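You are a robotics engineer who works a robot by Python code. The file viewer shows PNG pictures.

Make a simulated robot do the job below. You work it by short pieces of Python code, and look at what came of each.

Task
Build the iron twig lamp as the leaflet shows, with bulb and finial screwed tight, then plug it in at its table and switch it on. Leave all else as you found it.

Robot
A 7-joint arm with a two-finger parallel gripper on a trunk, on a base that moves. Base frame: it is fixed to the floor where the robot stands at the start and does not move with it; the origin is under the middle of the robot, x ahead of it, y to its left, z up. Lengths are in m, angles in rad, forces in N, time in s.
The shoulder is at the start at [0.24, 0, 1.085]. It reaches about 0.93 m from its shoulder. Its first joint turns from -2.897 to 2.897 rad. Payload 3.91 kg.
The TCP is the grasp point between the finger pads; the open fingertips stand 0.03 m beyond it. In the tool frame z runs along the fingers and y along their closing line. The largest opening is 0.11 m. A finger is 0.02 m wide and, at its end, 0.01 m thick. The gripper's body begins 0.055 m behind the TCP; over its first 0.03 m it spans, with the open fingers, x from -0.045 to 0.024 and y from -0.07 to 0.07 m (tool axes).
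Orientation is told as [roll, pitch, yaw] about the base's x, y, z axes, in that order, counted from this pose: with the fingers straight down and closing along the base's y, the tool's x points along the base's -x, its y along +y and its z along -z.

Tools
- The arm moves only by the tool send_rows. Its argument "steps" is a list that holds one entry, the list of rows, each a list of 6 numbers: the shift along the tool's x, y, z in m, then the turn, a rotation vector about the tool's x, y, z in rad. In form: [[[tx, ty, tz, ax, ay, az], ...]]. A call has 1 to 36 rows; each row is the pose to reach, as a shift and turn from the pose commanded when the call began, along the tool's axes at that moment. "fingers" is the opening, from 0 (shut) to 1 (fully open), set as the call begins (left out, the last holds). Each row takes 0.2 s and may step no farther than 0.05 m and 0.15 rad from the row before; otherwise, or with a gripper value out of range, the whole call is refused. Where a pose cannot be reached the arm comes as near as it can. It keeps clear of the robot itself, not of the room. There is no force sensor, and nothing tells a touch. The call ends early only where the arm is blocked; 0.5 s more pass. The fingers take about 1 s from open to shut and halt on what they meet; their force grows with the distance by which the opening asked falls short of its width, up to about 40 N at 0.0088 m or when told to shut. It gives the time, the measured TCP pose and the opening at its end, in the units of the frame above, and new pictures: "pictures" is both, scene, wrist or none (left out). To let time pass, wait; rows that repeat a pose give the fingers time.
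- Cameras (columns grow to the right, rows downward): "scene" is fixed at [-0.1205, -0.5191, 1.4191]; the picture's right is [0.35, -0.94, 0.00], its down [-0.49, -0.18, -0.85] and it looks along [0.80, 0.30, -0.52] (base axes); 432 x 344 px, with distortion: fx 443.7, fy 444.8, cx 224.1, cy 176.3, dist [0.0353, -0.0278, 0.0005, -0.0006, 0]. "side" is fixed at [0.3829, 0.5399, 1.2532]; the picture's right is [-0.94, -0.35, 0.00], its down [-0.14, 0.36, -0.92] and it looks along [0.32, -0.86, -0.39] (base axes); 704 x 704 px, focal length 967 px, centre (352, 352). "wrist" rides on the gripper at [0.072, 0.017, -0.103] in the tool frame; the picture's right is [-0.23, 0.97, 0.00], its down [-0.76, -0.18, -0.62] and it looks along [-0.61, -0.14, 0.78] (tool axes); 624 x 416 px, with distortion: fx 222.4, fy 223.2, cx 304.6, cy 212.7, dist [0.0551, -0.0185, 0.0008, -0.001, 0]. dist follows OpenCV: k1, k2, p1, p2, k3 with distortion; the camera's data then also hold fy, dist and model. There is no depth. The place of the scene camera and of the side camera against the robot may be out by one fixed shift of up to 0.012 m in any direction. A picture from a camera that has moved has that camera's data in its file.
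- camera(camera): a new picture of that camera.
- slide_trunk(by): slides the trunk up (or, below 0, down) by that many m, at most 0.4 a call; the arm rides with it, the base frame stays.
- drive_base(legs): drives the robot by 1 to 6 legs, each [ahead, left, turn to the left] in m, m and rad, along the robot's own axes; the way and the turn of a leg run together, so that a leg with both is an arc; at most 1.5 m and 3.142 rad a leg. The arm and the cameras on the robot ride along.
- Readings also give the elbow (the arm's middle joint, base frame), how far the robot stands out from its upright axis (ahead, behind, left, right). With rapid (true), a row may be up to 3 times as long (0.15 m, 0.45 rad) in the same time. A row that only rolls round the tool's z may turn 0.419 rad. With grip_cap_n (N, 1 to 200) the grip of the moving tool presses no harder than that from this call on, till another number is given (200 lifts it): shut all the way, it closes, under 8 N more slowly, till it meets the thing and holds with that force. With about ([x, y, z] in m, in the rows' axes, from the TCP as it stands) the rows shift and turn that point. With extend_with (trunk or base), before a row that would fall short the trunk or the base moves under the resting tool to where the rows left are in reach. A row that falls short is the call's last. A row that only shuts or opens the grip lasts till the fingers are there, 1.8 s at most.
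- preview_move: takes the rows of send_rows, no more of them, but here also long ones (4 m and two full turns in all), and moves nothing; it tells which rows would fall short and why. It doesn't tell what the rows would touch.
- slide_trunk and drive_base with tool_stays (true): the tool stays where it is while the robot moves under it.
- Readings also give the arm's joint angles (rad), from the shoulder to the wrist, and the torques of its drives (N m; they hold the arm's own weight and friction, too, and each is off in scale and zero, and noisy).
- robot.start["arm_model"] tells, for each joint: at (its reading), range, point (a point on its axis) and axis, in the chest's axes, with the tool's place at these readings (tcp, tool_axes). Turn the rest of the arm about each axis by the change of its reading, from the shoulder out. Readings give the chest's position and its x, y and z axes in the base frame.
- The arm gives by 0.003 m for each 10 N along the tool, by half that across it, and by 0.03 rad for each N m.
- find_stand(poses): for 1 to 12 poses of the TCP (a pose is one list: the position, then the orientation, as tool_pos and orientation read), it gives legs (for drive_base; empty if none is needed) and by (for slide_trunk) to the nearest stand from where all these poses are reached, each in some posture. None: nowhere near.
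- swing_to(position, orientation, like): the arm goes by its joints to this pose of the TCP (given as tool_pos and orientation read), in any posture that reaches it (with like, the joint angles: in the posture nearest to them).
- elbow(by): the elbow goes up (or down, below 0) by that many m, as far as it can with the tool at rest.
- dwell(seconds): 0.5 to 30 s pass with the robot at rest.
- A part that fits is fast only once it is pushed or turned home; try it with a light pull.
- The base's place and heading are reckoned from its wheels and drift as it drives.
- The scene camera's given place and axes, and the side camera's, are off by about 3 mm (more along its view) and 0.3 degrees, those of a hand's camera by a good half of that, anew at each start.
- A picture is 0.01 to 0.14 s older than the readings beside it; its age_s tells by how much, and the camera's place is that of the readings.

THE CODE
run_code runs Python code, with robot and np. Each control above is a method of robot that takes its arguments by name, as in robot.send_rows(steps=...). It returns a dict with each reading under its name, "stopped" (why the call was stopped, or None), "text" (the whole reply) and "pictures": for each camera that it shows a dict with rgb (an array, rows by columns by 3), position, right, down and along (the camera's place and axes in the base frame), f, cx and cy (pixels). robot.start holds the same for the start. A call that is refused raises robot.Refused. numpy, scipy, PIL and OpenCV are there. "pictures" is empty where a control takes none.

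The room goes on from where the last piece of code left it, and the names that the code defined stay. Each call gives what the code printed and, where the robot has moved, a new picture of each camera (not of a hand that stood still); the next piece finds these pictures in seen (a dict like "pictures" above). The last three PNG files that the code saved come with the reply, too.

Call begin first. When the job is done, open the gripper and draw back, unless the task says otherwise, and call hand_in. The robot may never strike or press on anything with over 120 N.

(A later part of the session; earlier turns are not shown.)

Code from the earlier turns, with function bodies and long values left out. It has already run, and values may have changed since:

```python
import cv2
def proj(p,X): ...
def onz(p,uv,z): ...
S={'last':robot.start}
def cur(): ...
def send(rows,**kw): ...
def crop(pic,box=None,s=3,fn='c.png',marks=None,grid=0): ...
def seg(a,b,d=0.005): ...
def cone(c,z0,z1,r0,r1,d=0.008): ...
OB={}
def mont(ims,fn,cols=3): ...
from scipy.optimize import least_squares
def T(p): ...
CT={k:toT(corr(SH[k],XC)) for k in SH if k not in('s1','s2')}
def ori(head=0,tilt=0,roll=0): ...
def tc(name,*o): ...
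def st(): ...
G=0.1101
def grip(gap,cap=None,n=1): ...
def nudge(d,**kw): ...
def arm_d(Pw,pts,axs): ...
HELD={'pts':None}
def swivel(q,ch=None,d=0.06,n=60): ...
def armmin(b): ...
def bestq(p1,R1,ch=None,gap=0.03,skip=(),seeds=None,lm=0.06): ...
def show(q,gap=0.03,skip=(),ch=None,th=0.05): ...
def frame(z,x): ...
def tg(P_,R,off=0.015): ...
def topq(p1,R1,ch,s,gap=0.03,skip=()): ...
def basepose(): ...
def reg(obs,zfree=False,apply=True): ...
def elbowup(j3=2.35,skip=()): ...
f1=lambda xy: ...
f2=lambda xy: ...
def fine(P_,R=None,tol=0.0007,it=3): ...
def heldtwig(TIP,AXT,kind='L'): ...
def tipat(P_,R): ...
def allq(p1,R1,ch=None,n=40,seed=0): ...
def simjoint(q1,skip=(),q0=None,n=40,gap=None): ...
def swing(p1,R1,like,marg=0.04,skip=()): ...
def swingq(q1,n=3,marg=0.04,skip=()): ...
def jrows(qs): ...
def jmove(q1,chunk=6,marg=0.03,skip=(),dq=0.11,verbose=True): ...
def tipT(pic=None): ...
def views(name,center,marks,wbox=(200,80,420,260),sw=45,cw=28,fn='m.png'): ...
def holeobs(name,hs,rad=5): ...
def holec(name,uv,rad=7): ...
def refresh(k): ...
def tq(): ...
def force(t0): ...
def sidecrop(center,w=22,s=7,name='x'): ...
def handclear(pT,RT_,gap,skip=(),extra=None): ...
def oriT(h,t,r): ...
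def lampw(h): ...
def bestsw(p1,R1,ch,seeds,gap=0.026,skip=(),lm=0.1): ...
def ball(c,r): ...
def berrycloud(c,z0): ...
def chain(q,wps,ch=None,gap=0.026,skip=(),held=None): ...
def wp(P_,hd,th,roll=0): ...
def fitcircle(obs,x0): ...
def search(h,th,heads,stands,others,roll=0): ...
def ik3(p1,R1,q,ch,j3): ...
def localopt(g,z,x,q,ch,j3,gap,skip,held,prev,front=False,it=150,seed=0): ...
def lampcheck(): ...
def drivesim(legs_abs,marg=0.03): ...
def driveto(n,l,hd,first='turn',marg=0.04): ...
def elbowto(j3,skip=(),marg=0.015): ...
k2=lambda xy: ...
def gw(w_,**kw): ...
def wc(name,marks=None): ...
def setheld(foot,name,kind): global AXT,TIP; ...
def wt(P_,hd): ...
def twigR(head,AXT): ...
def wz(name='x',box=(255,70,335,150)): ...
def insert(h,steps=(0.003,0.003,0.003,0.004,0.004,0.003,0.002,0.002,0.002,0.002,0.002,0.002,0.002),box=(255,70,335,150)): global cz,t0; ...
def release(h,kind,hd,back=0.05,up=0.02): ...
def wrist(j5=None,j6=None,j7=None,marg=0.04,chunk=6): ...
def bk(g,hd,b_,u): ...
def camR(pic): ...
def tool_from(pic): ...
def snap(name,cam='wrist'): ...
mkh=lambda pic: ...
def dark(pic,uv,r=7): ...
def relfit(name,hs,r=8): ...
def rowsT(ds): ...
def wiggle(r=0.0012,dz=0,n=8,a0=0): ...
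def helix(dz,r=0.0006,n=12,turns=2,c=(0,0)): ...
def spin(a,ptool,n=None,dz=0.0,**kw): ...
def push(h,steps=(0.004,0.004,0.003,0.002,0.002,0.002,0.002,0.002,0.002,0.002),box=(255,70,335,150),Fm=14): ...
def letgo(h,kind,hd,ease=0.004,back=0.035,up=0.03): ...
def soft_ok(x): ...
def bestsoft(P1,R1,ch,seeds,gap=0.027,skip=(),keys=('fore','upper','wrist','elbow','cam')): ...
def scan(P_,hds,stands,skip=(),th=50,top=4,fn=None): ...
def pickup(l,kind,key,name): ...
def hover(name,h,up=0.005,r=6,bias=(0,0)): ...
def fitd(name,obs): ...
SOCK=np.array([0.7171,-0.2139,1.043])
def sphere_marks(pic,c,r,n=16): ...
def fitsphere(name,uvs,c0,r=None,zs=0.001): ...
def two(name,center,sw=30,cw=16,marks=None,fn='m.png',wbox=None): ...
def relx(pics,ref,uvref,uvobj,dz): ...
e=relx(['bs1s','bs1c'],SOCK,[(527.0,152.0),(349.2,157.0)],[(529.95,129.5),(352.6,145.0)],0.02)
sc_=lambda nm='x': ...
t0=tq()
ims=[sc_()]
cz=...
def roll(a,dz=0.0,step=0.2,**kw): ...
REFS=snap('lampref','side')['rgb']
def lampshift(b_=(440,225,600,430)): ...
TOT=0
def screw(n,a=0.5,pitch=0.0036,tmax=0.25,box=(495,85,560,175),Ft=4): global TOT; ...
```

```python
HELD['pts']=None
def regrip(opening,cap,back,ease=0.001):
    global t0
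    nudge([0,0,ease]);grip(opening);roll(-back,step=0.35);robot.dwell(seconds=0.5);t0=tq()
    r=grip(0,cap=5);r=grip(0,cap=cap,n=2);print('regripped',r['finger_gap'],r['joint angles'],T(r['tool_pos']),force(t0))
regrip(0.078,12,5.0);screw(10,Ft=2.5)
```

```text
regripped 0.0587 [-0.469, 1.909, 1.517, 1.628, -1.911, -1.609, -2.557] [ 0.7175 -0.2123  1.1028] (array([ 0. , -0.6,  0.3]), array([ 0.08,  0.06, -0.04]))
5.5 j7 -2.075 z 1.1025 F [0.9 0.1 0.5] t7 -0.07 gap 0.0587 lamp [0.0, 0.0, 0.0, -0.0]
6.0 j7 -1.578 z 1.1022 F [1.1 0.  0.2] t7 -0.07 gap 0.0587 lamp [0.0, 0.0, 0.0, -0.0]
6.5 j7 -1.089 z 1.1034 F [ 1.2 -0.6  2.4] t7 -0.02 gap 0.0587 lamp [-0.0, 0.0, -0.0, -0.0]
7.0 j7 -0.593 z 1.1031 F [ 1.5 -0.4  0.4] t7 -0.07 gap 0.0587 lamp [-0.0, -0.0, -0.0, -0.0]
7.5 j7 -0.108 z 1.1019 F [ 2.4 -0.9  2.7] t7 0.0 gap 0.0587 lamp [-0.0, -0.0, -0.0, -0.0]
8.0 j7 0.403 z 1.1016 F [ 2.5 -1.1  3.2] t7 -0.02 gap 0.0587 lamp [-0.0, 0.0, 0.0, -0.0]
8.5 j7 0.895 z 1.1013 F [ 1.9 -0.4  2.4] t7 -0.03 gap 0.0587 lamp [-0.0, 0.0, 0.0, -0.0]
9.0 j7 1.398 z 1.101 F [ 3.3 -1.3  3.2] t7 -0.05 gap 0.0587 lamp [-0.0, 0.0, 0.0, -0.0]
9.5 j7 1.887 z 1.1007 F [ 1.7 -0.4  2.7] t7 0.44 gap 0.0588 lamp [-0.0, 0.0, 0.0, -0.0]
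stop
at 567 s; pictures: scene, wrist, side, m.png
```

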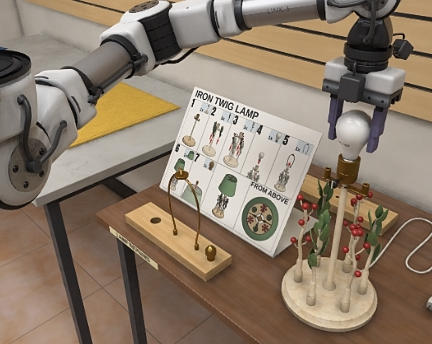

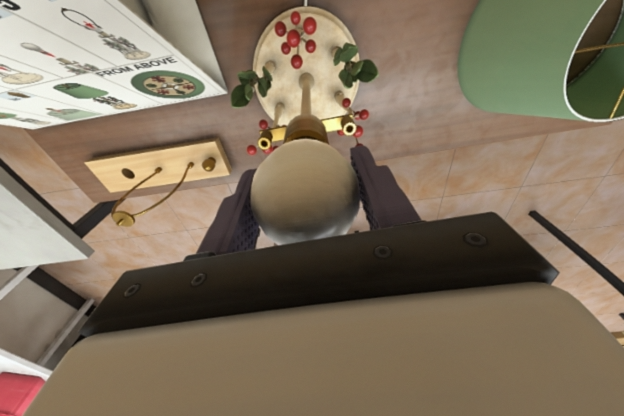

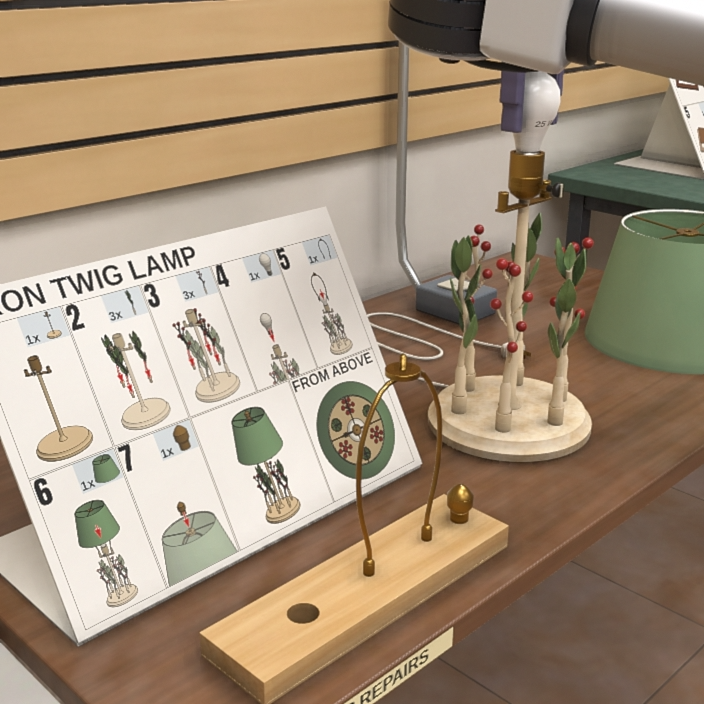

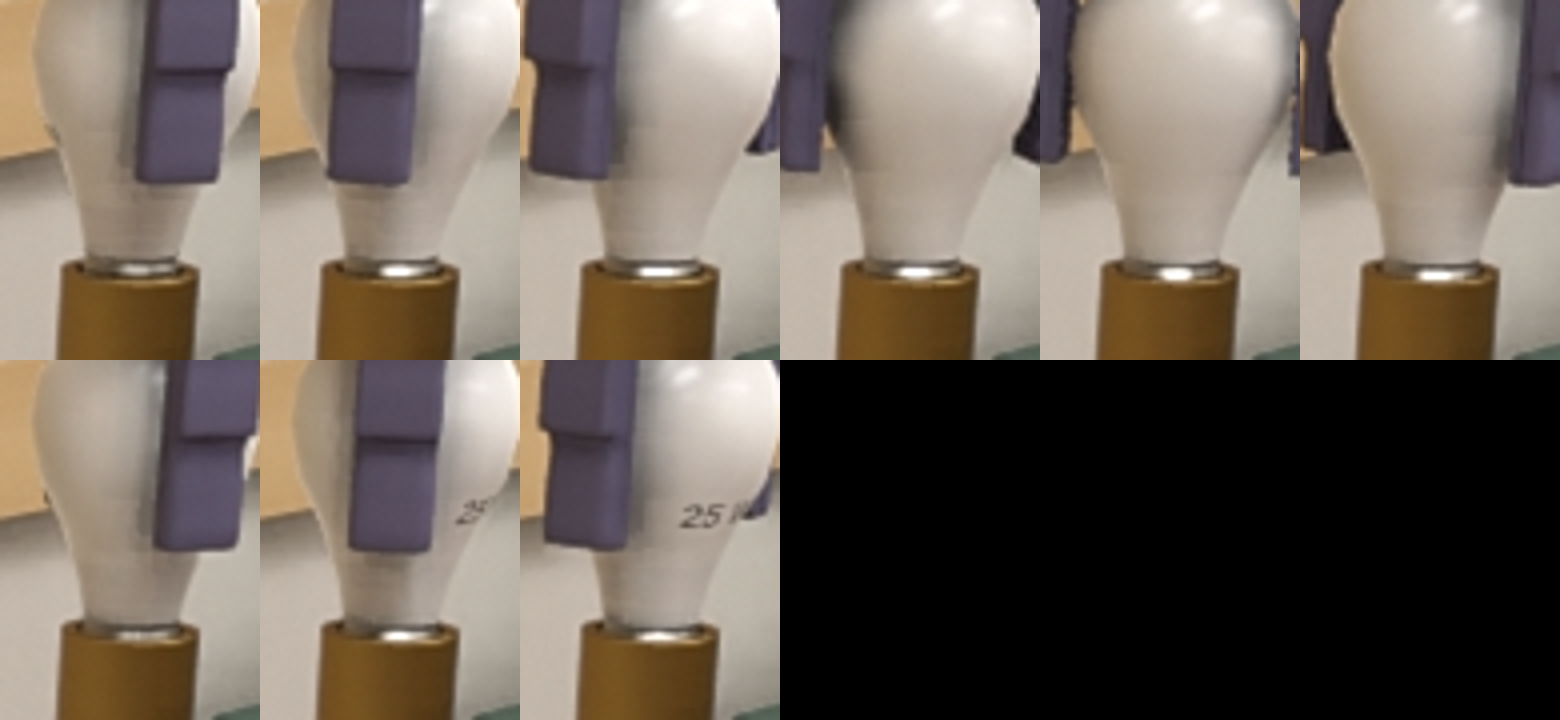

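```python
box=(505,108,565,160);ims=[crop(snap('x','side'),box,8,None,None,10)]
for i in range(2):
    r=roll(0.05);robot.dwell(seconds=0.5);ims.append(crop(snap('x','side'),box,8,None,None,10));print(r['joint angles'][6],tq()[6]-t0[6],force(t0)[0],lampshift())
    if max(map(abs,lampshift()[:2]))>0.7 or tq()[6]-t0[6]>0.7:break
mont(ims,'m.png',3)
```

```text
1.941 0.45 [-0.1  1.1  2.3] [-0.0, 0.0, 0.0, -0.0]
1.988 0.5 [ 1.3 -0.3  0.5] [-0.0, -0.0, -0.0, -0.0]
at 570 s; pictures: scene, wrist, side, m.png
```

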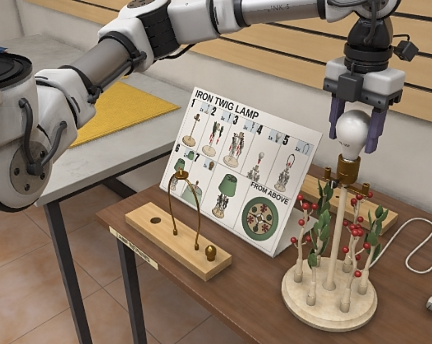

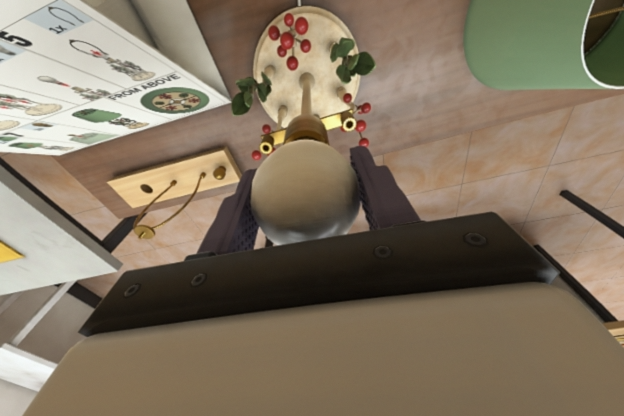

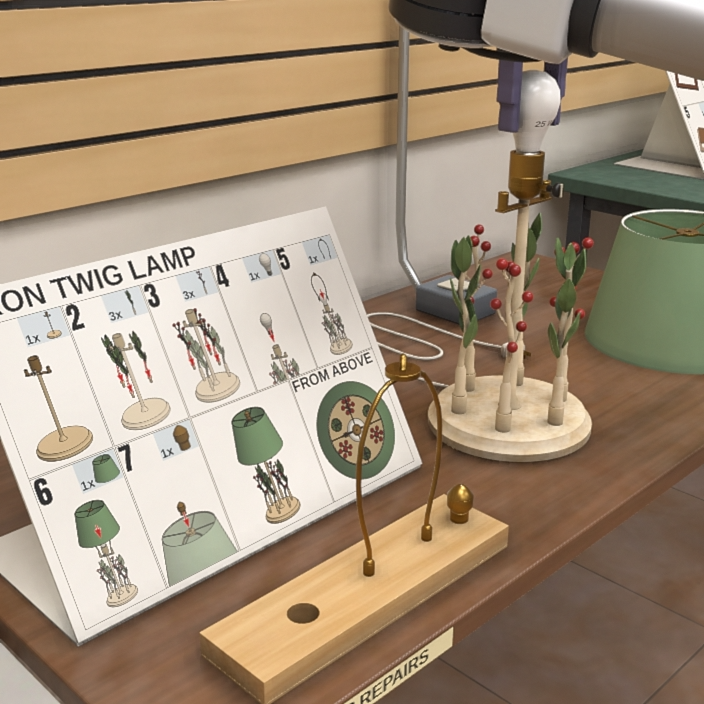

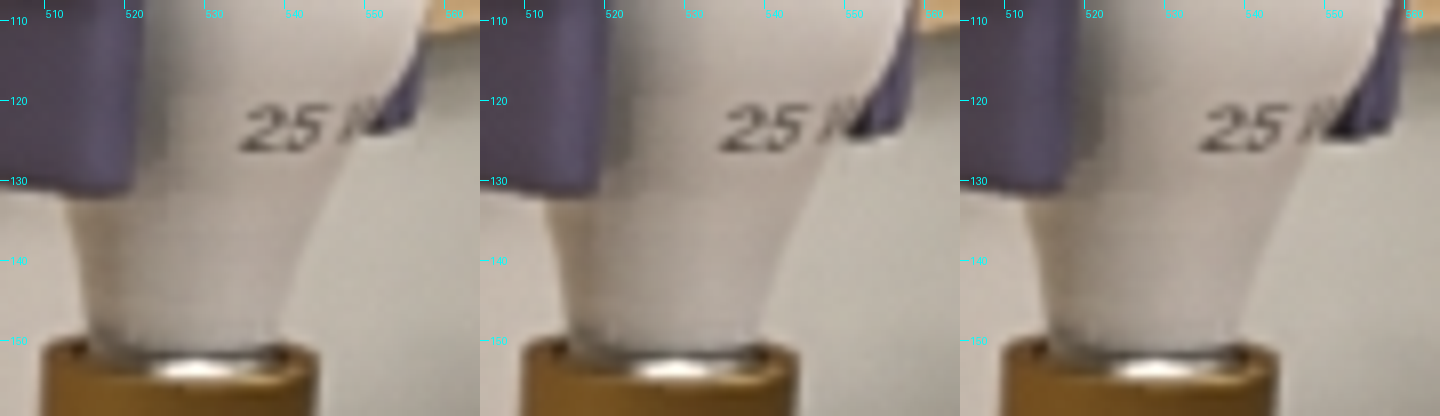

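```python
r=grip(0,cap=17,n=2);ims=[crop(snap('x','side'),box,8,None,None,10)];print(r['finger_gap'],tq()[6]-t0[6])
for i in range(2):
    r=roll(0.03);robot.dwell(seconds=0.5);ims.append(crop(snap('x','side'),box,8,None,None,10));print(r['joint angles'][6],tq()[6]-t0[6],force(t0)[0],lampshift())
    if max(map(abs,lampshift()[:2]))>0.5 or tq()[6]-t0[6]>0.75:break
mont(ims,'m.png',3)
```

```text
0.0582 0.52
2.005 0.7 [ 3.9 -0.1  2.8] [-0.0, 0.0, 0.0, -0.0]
2.04 0.69 [ 2.  -0.5  0.3] [-0.0, -0.0, -0.0, -0.0]
at 572 s; pictures: scene, wrist, side, m.png
```

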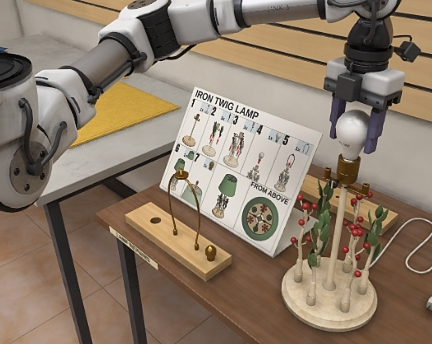

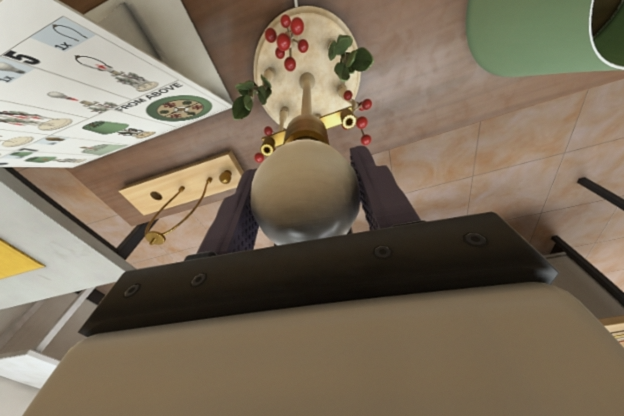

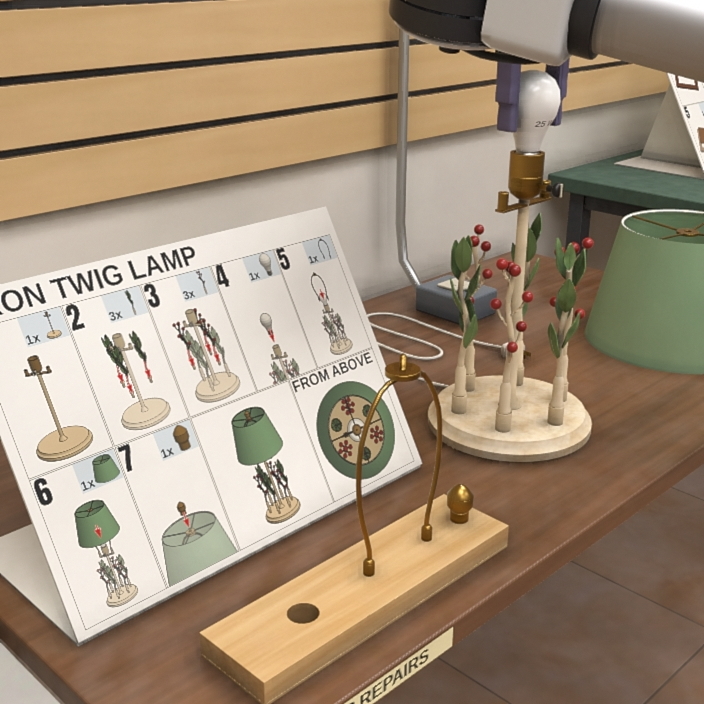

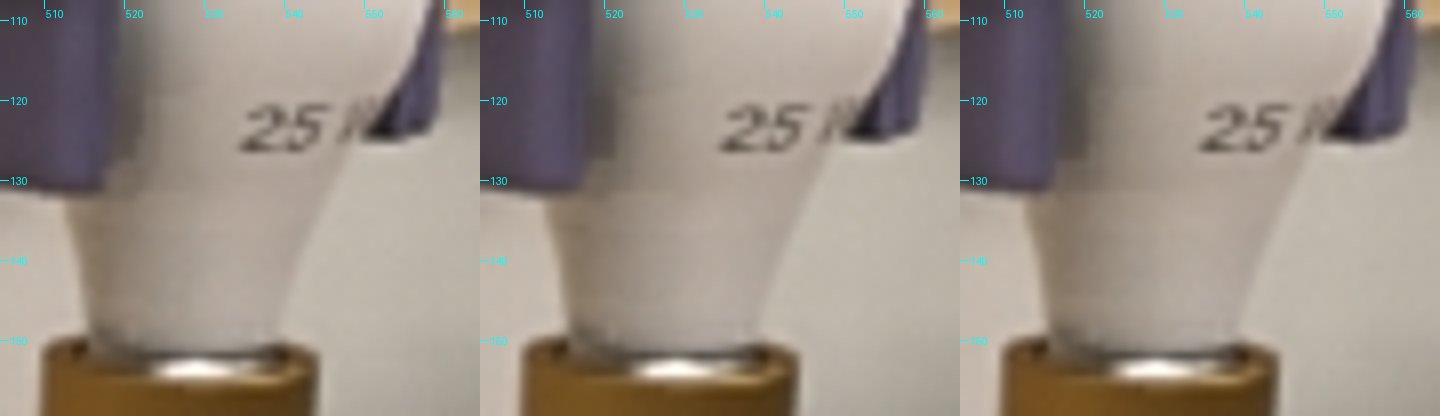

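```python
grip(0.078);roll(-1.6,step=0.35);nudge([0,0,0.07],step=0.02)
OB['bulbL']=np.vstack([ball((SOCK[0],SOCK[1],1.097),0.0305),cone(SOCK[:2],1.043,1.08,0.014,0.024)])
gw((np.array([0.66,-0.02,1.14]),ori(-90,0,0)),marg=0.02,fingers=0.05/G)
gw((np.array([0.603,0.104,1.02]),ori(-90,0,0)),marg=0.02);robot.dwell(seconds=0.5)
pw=snap('h1');ps=snap('h1s','side');pc=snap('h1c','scene')
mont([crop(pw,(250,70,370,220),5.5,None,None,10),crop(ps,(345,340,465,590),3.3,None,None,10),crop(pc,(160,160,220,260),8,None,None,10)],'m.png',3)
```

```text
[ 0.66  -0.018  1.138] [-1.023, 1.834, 1.269, 1.936, -1.925, -1.742, 0.604] {}
[0.601 0.104 1.024] [-1.4, 1.63, 1.419, 2.159, -1.71, -1.665, 0.808] {}
at 580 s; pictures: scene, wrist, side, m.png
```

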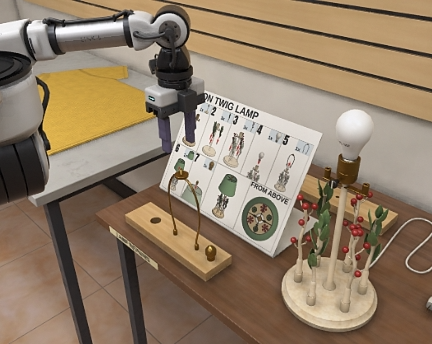

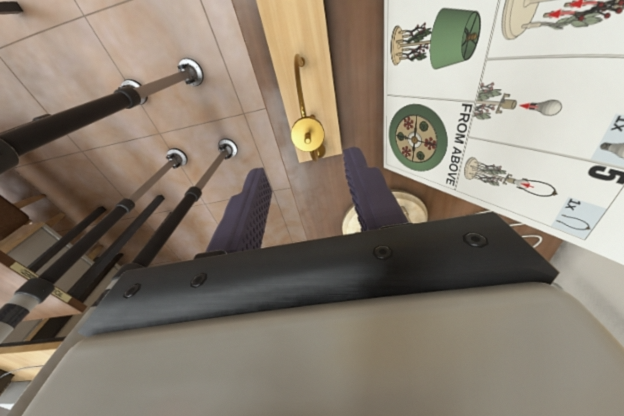

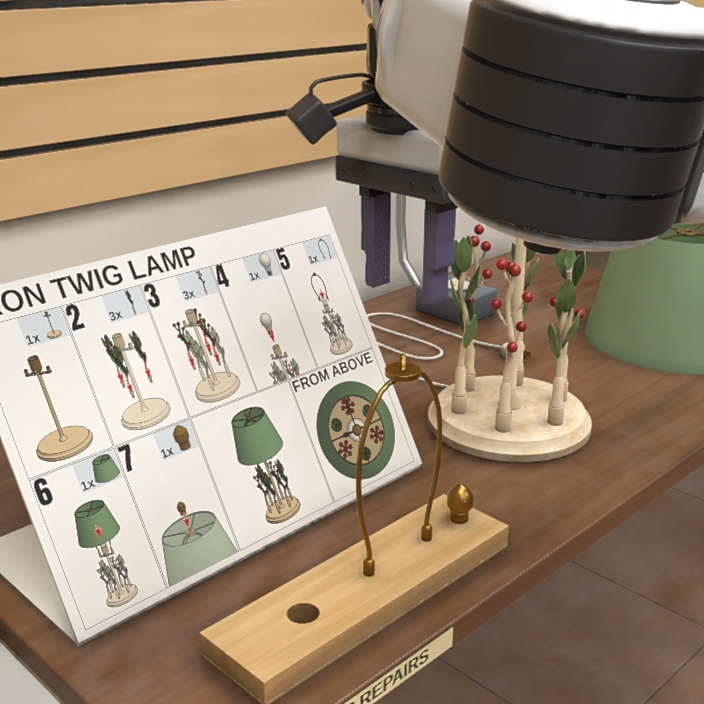

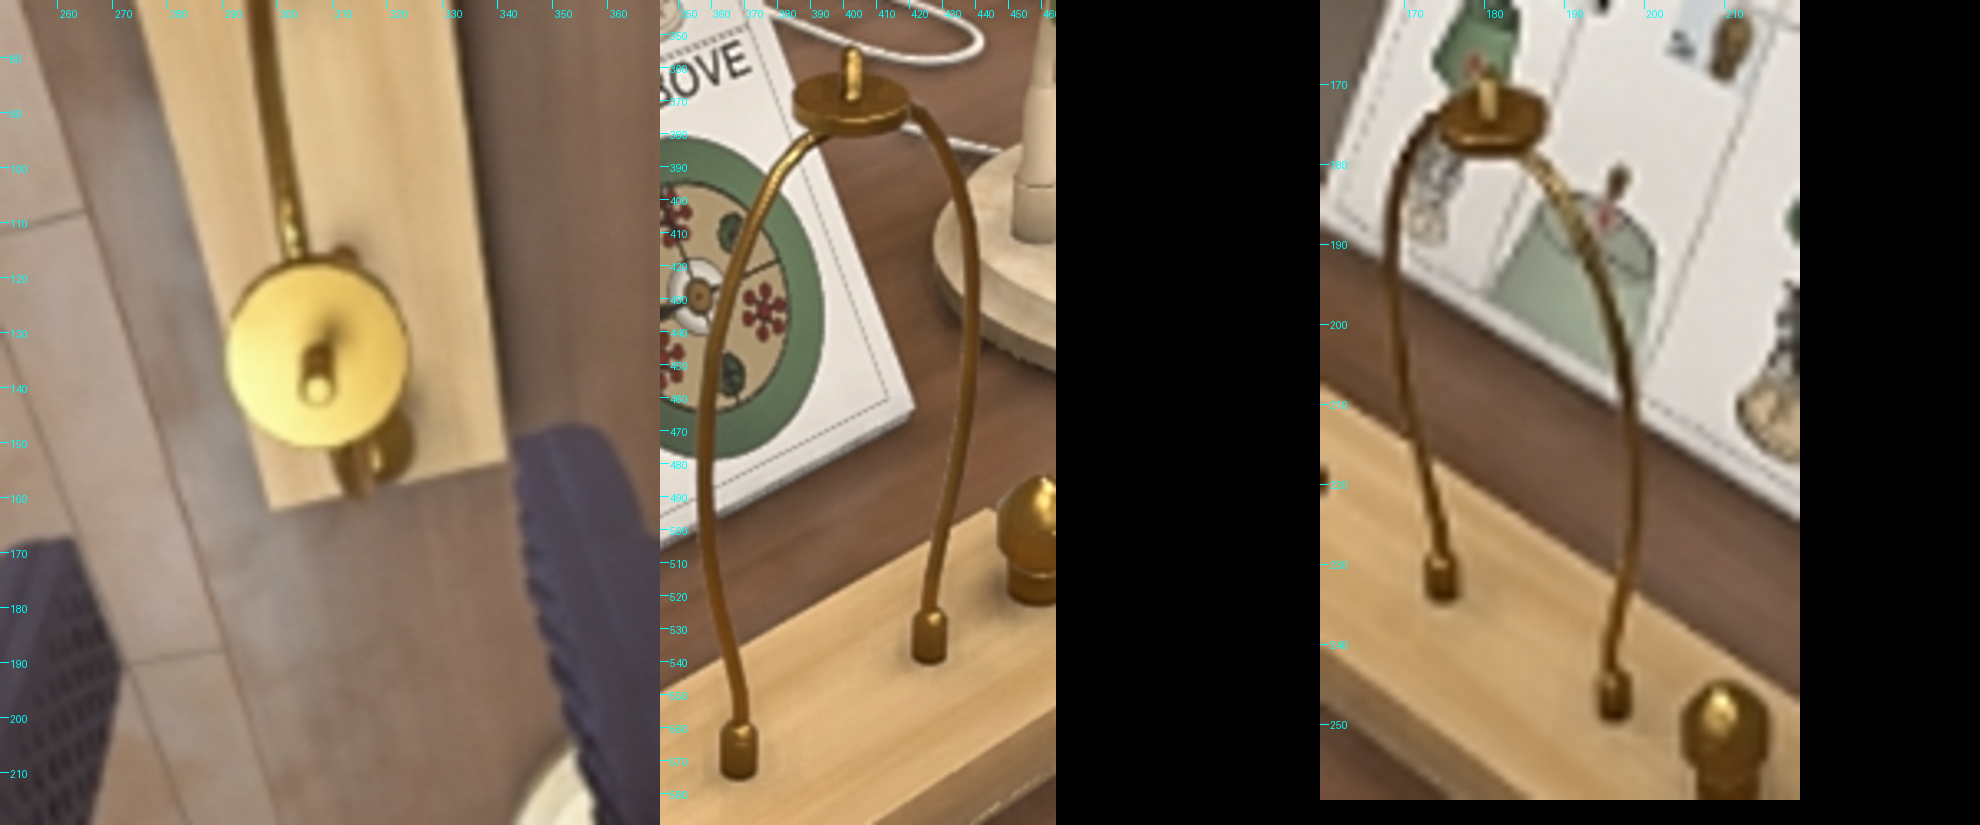

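```python
DT=tc('disc top',('h1',(307.2,134.2)),('h1s',(402.4,368.8)),('h1c',(181.0,173.7)))
STP=tc('stud top',('h1',(307.3,140.3)),('h1s',(403.0,354.5)),('h1c',(180.2,168.8)))
FL=tc('footL',('h1s',(368.2,573.0)),('h1c',(174.7,233.7)));FRt=tc('footR',('h1s',(426.0,537.8)),('h1c',(196.3,248.4)))
print(np.linalg.norm(FL-FRt),(FL+FRt)/2)
pw=CT['h1'];print('disc r',np.linalg.norm(onz(pw,(290.6,134),DT[2])-onz(pw,(324,134),DT[2]))/2,onz(pw,(307.2,134.2),DT[2]))
crop(pw,(270,40,350,170),7,'m.png',proj(pw,np.array([FL,FRt,DT])),10);print(proj(pw,np.array([FL,FRt,DT])))
```

```text
disc top [0.6026 0.1045 0.9239] [-0.3 -1.7] [ 0.2 -2.3] [0.1 0.7]
stud top [0.6021 0.1044 0.9366] [-0.9 -2.2] [ 0.6 -2.2] [0.4 0.6]
footL [0.6021 0.1442 0.7417] [-0.5 -0.6] [-0.1  0.3]
footR [0.6028 0.0677 0.7422] [-0.4 -0.6] [-0.1  0.2]
0.07646457347440608 [0.6024 0.106  0.742 ]
disc r 0.015070616804057205 [0.6026 0.103  0.9239]
[[300.0627  58.2331]
 [311.7274 115.2068]
 [306.8972 132.5269]]
at 580 s; pictures: m.png
```

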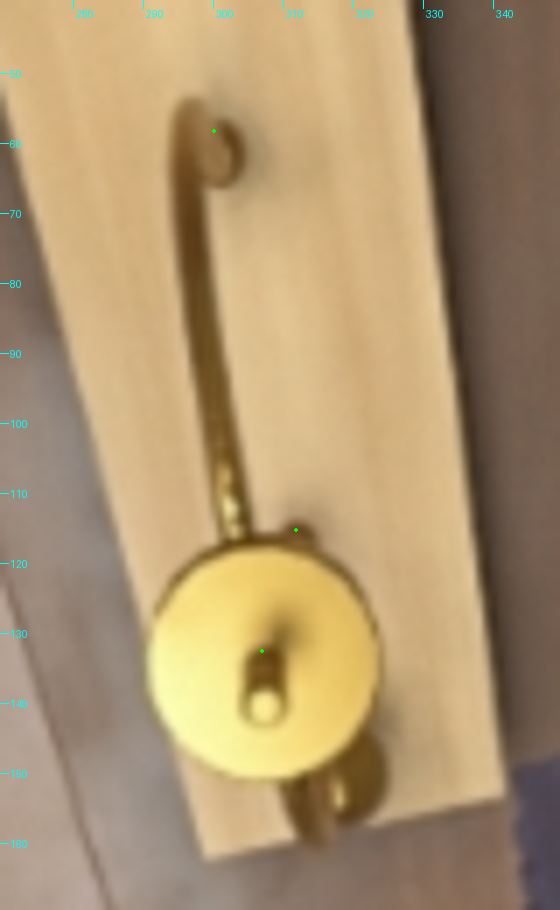

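```python
q=np.array(S['last']['joint angles'])
qs=chain(q,[(np.array([0.6026,0.103,0.926]),ori(-90,0,0)),(np.array([0.6026,0.103,1.0]),ori(-90,0,0)),(np.array([0.62,0.0,1.21]),ori(-90,0,0)),(np.array([0.62,SOCK[1],1.21]),ori(-90,0,0)),(np.r_[SOCK[:2],1.212],ori(-90,0,0)),(np.r_[SOCK[:2],1.192],ori(-90,0,0))],gap=0.045,skip=['harp'])
gw((np.array([0.6026,0.103,0.975]),ori(-90,0,0)),skip=['harp'],marg=0.02,fingers=0.046/G);robot.dwell(seconds=0.5)
pw=snap('h2');circ=lambda c,r,n=12:np.array([[c[0]+r*np.cos(a),c[1]+r*np.sin(a),c[2]] for a in np.linspace(0,2*np.pi,n,endpoint=False)])
DT=np.array([0.6026,0.103,0.9235]);u=proj(pw,circ(DT,0.015));c_=u.mean(0);crop(pw,(c_[0]-60,c_[1]-50,c_[0]+60,c_[1]+50),8,'m.png',u,10);print(pw['toolT'])
```

```text
ok   [0.603 0.103 0.926] [-1.4   1.52  1.63  2.18 -1.49 -1.55  0.81] elb [0.32 0.33 1.14] {}
ok   [0.603 0.103 1.   ] [-1.4   1.6   1.47  2.17 -1.65 -1.64  0.8 ] elb [0.32 0.33 1.18] {}
ok   [0.62 0.   1.21] [-1.11  1.92  1.11  1.94 -2.08 -1.84  0.61] elb [0.4  0.26 1.3 ] {}
ok   [ 0.62  -0.214  1.21 ] [-0.58  2.09  1.28  1.8  -2.14 -1.7   0.25] elb [0.5  0.12 1.35] {}
ok   [ 0.717 -0.214  1.212] [-0.44  2.05  1.41  1.46 -2.04 -1.76  0.48] elb [0.53 0.08 1.33] {}
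ok   [ 0.717 -0.214  1.192] [-0.45  2.02  1.43  1.5  -2.02 -1.73  0.46] elb [0.53 0.09 1.33] {}
[0.605 0.104 0.974] [-1.403, 1.583, 1.522, 2.176, -1.606, -1.6, 0.815] {}
(array([0.6039, 0.1047, 0.973 ]), array([[ 0.0048,  1.    ,  0.0066],
       [ 1.    , -0.0048, -0.0003],
       [-0.0003,  0.0066, -1.    ]]))
at 581 s; pictures: scene, wrist, side, m.png
```

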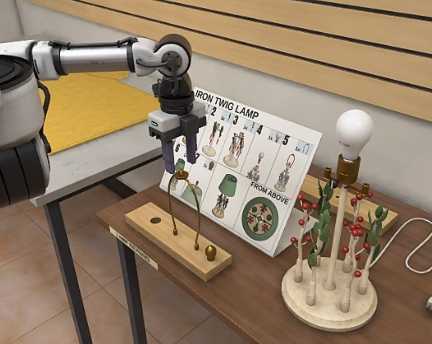

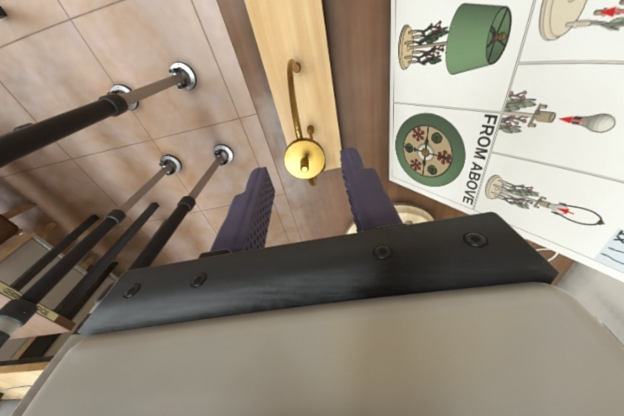

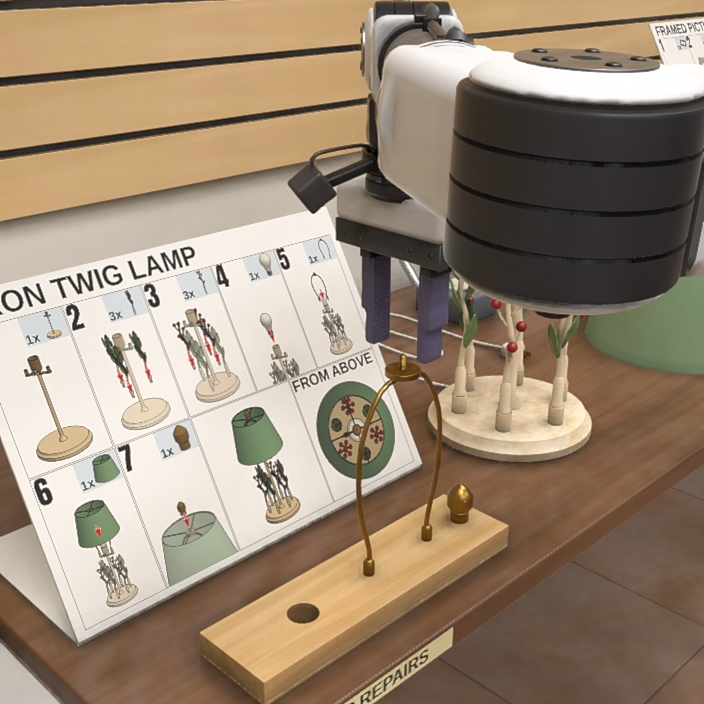

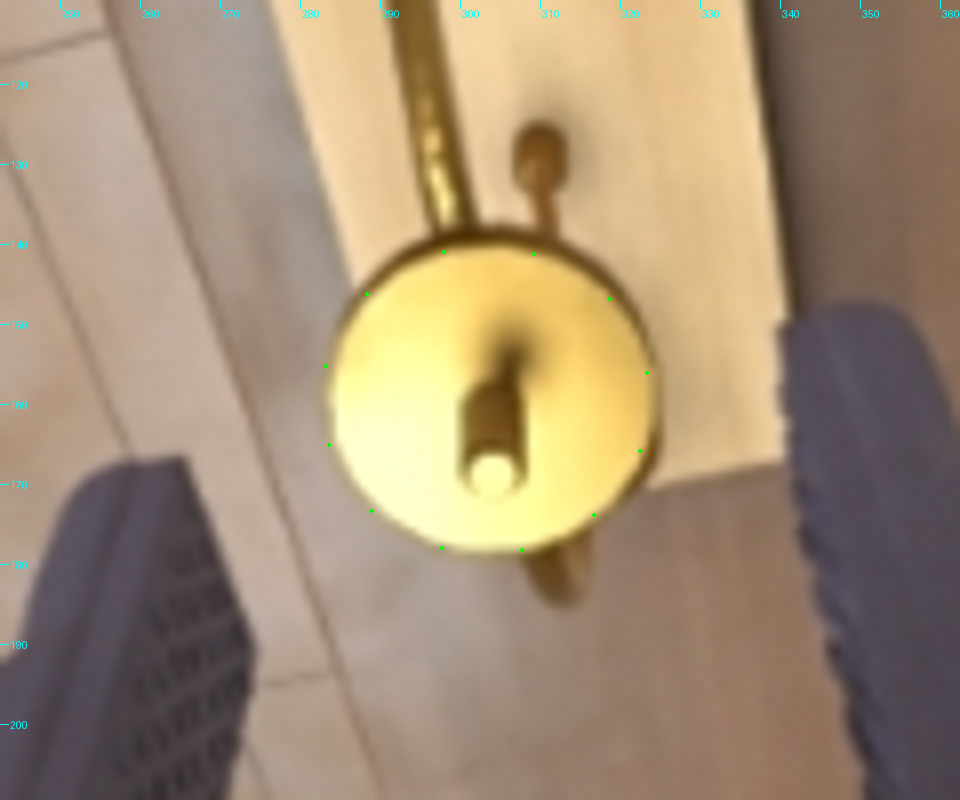

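```python
X=onz(CT['h2'],(303.9,159.2),0.9235);d=X-CT['h2']['toolT'][0];print(d)
nudge([d[0],d[1],-0.005]);nudge([0,0,d[2]+0.005+0.004],step=0.015);robot.dwell(seconds=0.5)
pw=snap('h3');u=proj(pw,circ(X,0.015));c_=u.mean(0);crop(pw,(c_[0]-60,c_[1]-50,c_[0]+60,c_[1]+50),8,'m.png',u,10);print(pw['toolT'][0]-X,np.round(c_,1))
```

```text
[-0.0005 -0.0006 -0.0495]
[-0.0015 -0.0034  0.0041] [306.  186.7]
at 583 s; pictures: scene, wrist, side, m.png
```

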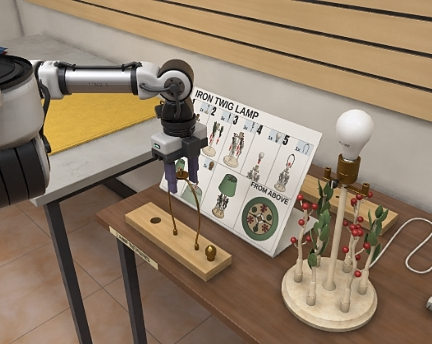

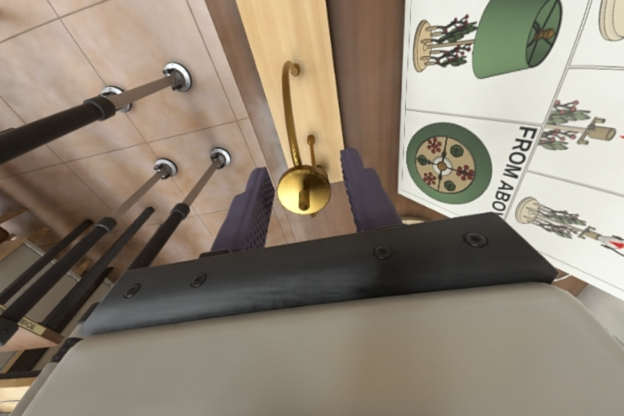

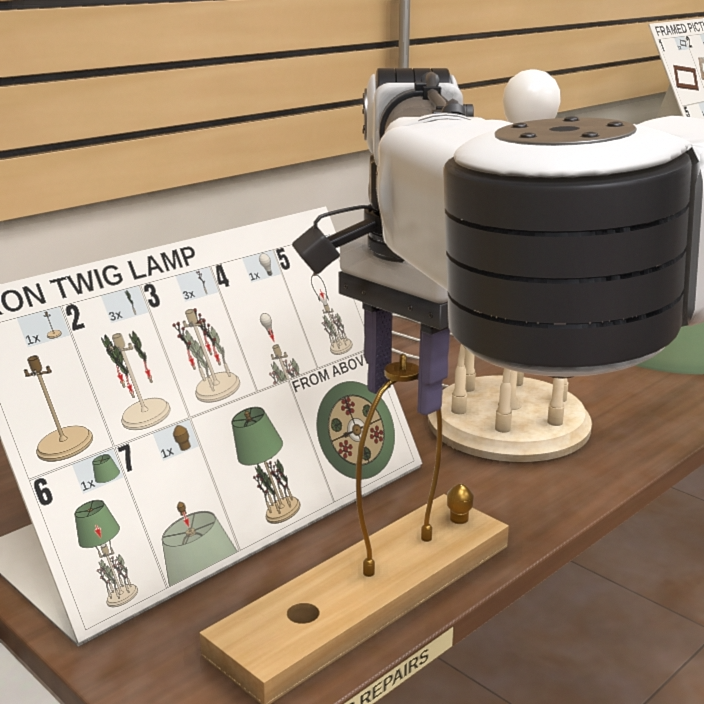

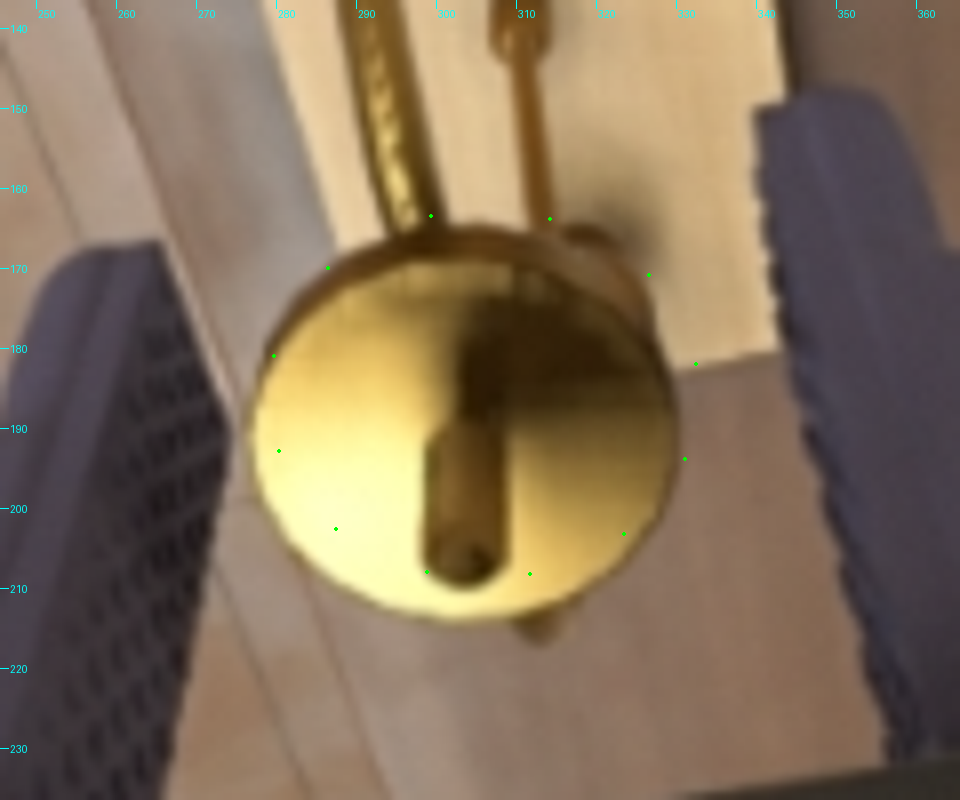

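```python
pw=CT['h3']
def fitdisc(name,uvs,c0,r,zs=0.003):
    pic=CT[name];f=lambda x:np.r_[[(np.hypot(*(onz(pic,u_,x[2])[:2]-x[:2]))-r)/0.0002 for u_ in uvs],(x[2]-c0[2])/zs]
    s=least_squares(f,c0,x_scale=0.001);print('circle',np.round(s.x,4),np.round(s.fun,1));return s.x
X3=fitdisc('h3',[(276.8,191),(330.4,191),(303,214),(303.5,168.4),(284,207.3),(323,206.5)],X,0.01505)
d=X3-pw['toolT'][0];print(d)
nudge([d[0],d[1],0]);r=grip(0,cap=5);print(r['finger_gap']);r=grip(0,cap=30,n=3);print(r['finger_gap']);snap('h4');t0=tq();OB.pop('harp')
ims=[]
for dz in(0.004,0.008,0.012,0.008):
    nudge([0,0,dz],step=0.004);F=force(t0)[0];print(F,S['last']['finger_gap']);ims.append(crop(snap('x','side'),(345,490,485,590),3.5,None))
    if abs(F[2])>9:break
mont(ims,'m.png',4)
```

```text
circle [0.6014 0.1021 0.9253] [-1.   0.2  0.4  0.5  0.9 -0.7  0.6]
[-0.0005  0.0015 -0.0023]
0.0299
0.029
[ 0.   0.4 -2. ] 0.0289
[-1.2 -0.5  0.3] 0.0289
[-0.6 -0.7 -1.8] 0.0289
[-1.  -0.3 -3. ] 0.0289
at 591 s; pictures: scene, wrist, side, m.png
```

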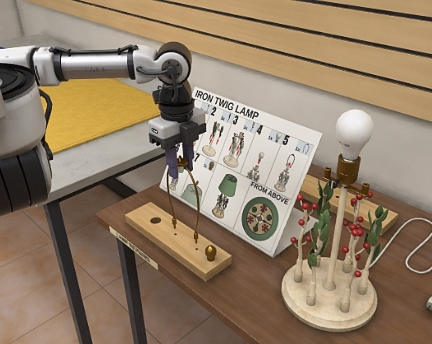

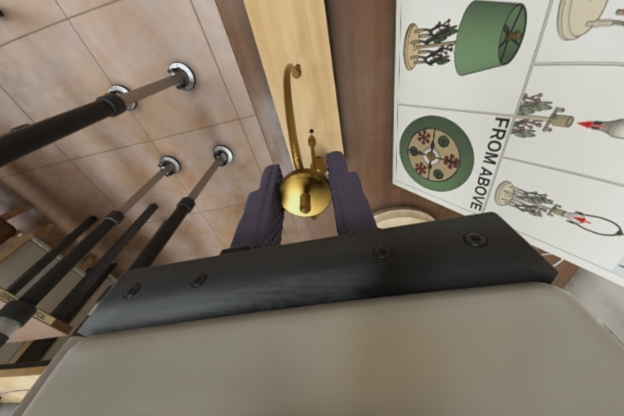

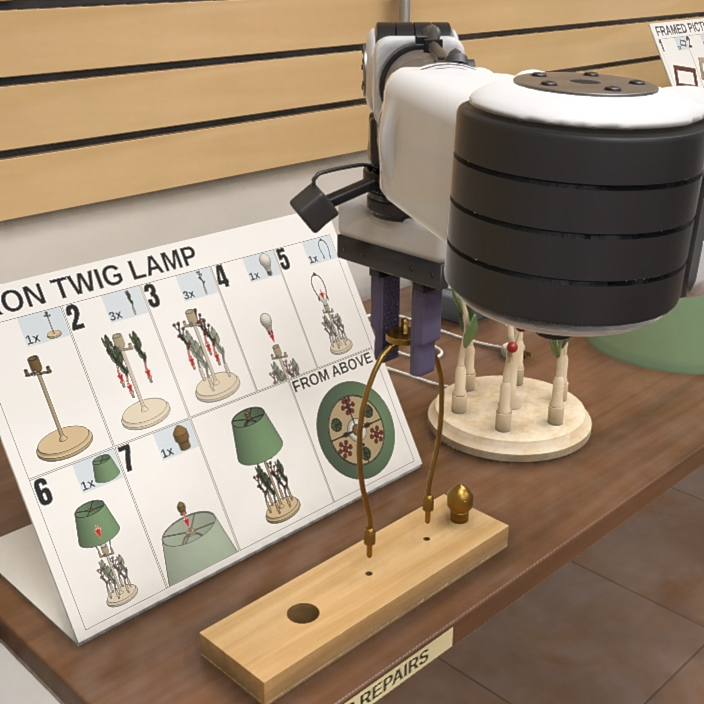

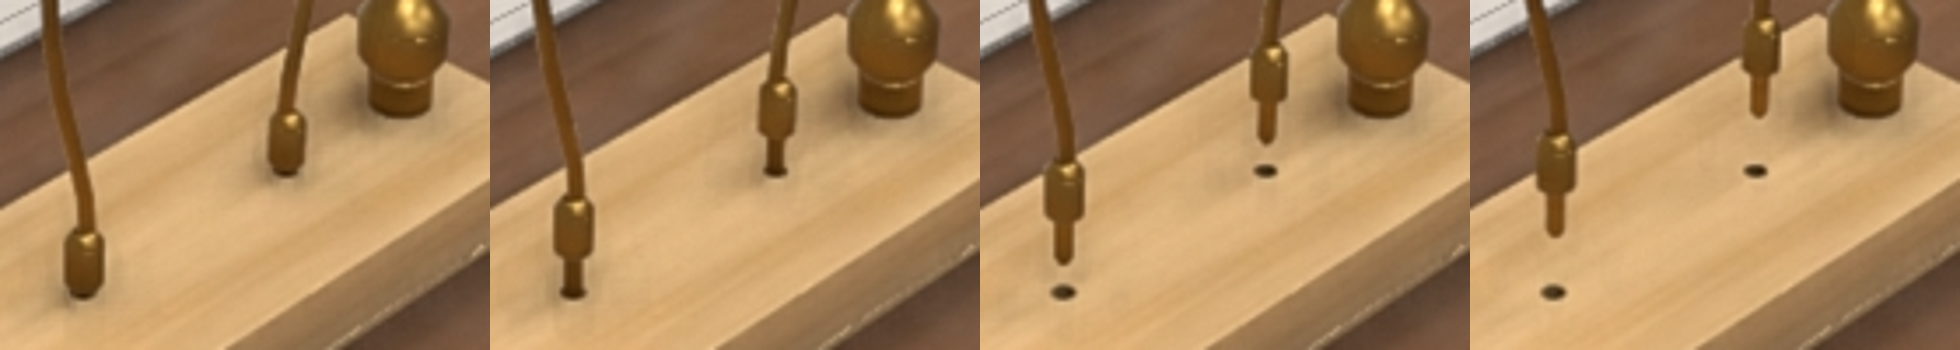

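```python
prof=[(0.0,0.007),(0.02,0.012),(0.038,0.03),(0.048,0.06),(0.051,0.10),(0.048,0.135),(0.038,0.172),(0.038,0.2)]
def harpcloud():
    P_=[]
    for s in(-1,1):
        for (a0,b0),(a1,b1) in zip(prof[:-1],prof[1:]): P_.append(seg((s*a0,0,b0),(s*a1,0,b1)))
    return np.vstack(P_)
HELD['pts']=harpcloud()
gw((np.array([0.603,0.103,1.10]),ori(-90,0,0)),marg=0.01)
gw((np.array([0.61,0.03,1.225]),ori(-90,0,0)),marg=0.03)
gw((np.array([0.63,SOCK[1]+0.001,1.225]),ori(-90,0,0)),marg=0.02)
gw((np.array([0.68,SOCK[1]+0.001,1.22]),ori(-90,0,0)),marg=0.008,step=0.015)
gw((np.array([SOCK[0],SOCK[1]+0.001,1.219]),ori(-90,0,0)),marg=0.005,step=0.012);robot.dwell(seconds=0.7)
CUP=np.array([SOCK[0],SOCK[1],1.0065])
two('hp1',CUP+[0,0,0.008],36,26,wbox=(255,50,355,150));print(CT['hp1']['toolT'])
```

```text
[0.606 0.104 1.102] [-1.398, 1.826, 1.276, 2.063, -1.941, -1.703, 0.852] {}
[0.61  0.03  1.226] [-1.236, 2.025, 1.094, 1.897, -2.173, -1.819, 0.737] {}
[ 0.628 -0.214  1.221] [-0.536, 2.035, 1.211, 1.721, -2.1, -1.817, 0.243] {}
[ 0.68  -0.212  1.222] [-0.473, 2.021, 1.278, 1.553, -2.035, -1.841, 0.367] {'held': (0.03, 'bulbL')}
[ 0.717 -0.213  1.219] [-0.407, 2.0, 1.318, 1.419, -1.969, -1.864, 0.463] {'held': (0.011, 'lamp')}
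(array([ 0.7155, -0.2132,  1.2173]), array([[ 0.0051,  1.    ,  0.0045],
       [ 1.    , -0.0051,  0.0027],
       [ 0.0028,  0.0045, -1.    ]]))
at 599 s; pictures: scene, wrist, side, m.png
```

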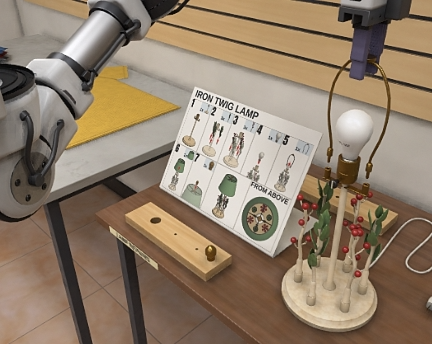

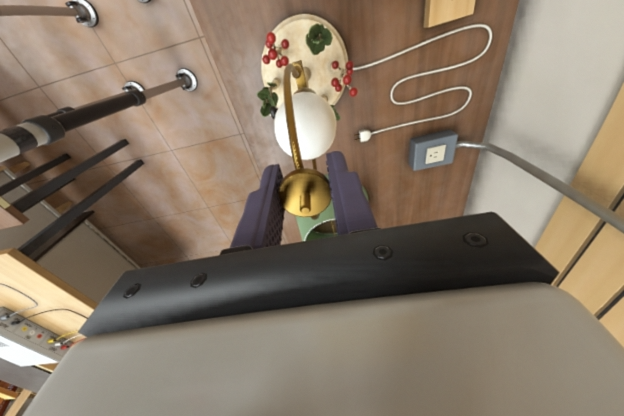

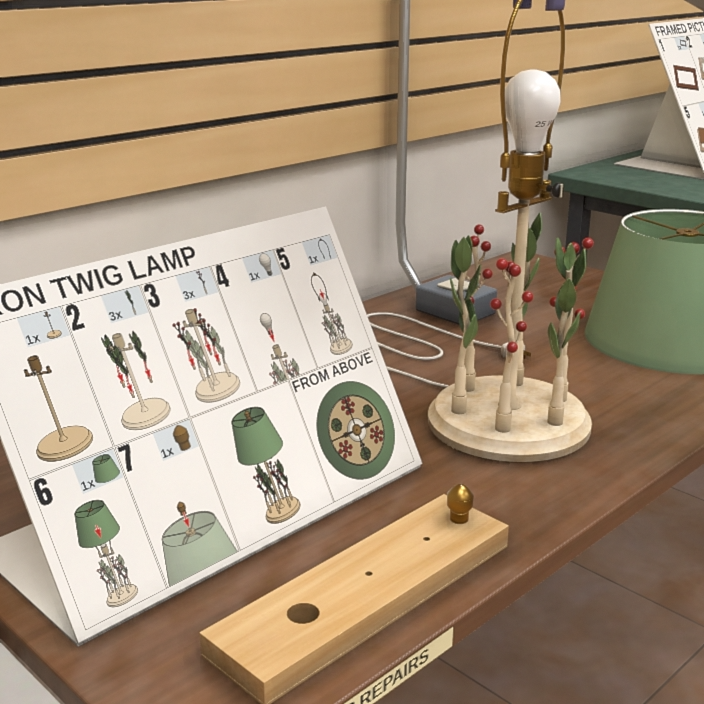

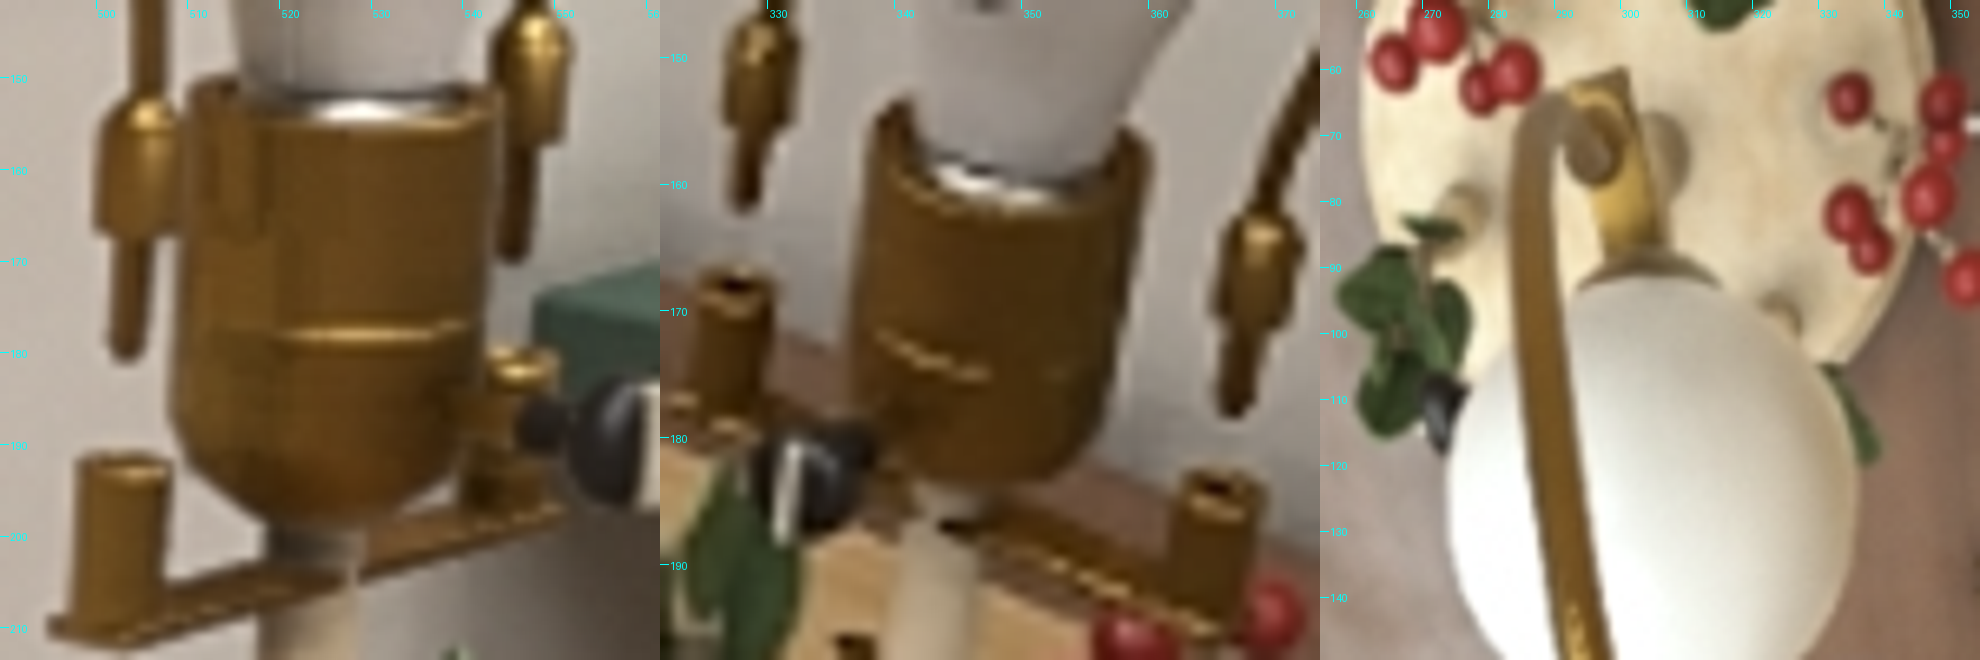

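```python
CL=CUP+[0,0.038,0];CR=CUP-[0,0.038,0]
eL=relx(['hp1s','hp1c'],CL,[(503.1,192.2),(327.7,168.2)],[(503.3,180.7),(328.3,162.0)],0.012)
eR=relx(['hp1s','hp1c'],CR,[(546.3,181.3),(365.5,184.1)],[(545.4,170.1),(366.7,178.2)],0.012)
e=(eL+eR)/2;yaw=-(eL[0]-eR[0])/0.076;print(e,'yaw (ccw)',yaw)
roll(yaw);nudge([-e[0],-e[1],-(e[2]-0.003)],step=0.004);robot.dwell(seconds=0.7)
two('hp2',CUP+[0,0,0.004],32,24,wbox=(270,50,330,110));print(CT['hp2']['toolT'][0])
```

```text
offset mm [ 0.2  0.6 12.3] [-0. -0. -0.  0.  0.]
offset mm [ 1.7  0.8 11.9] [ 0.1  0.4  0.1 -0.7 -0. ]
[0.0009 0.0007 0.0121] yaw (ccw) 0.0191612000947
[ 0.7152 -0.2136  1.2099]
at 601 s; pictures: scene, wrist, side, m.png
```

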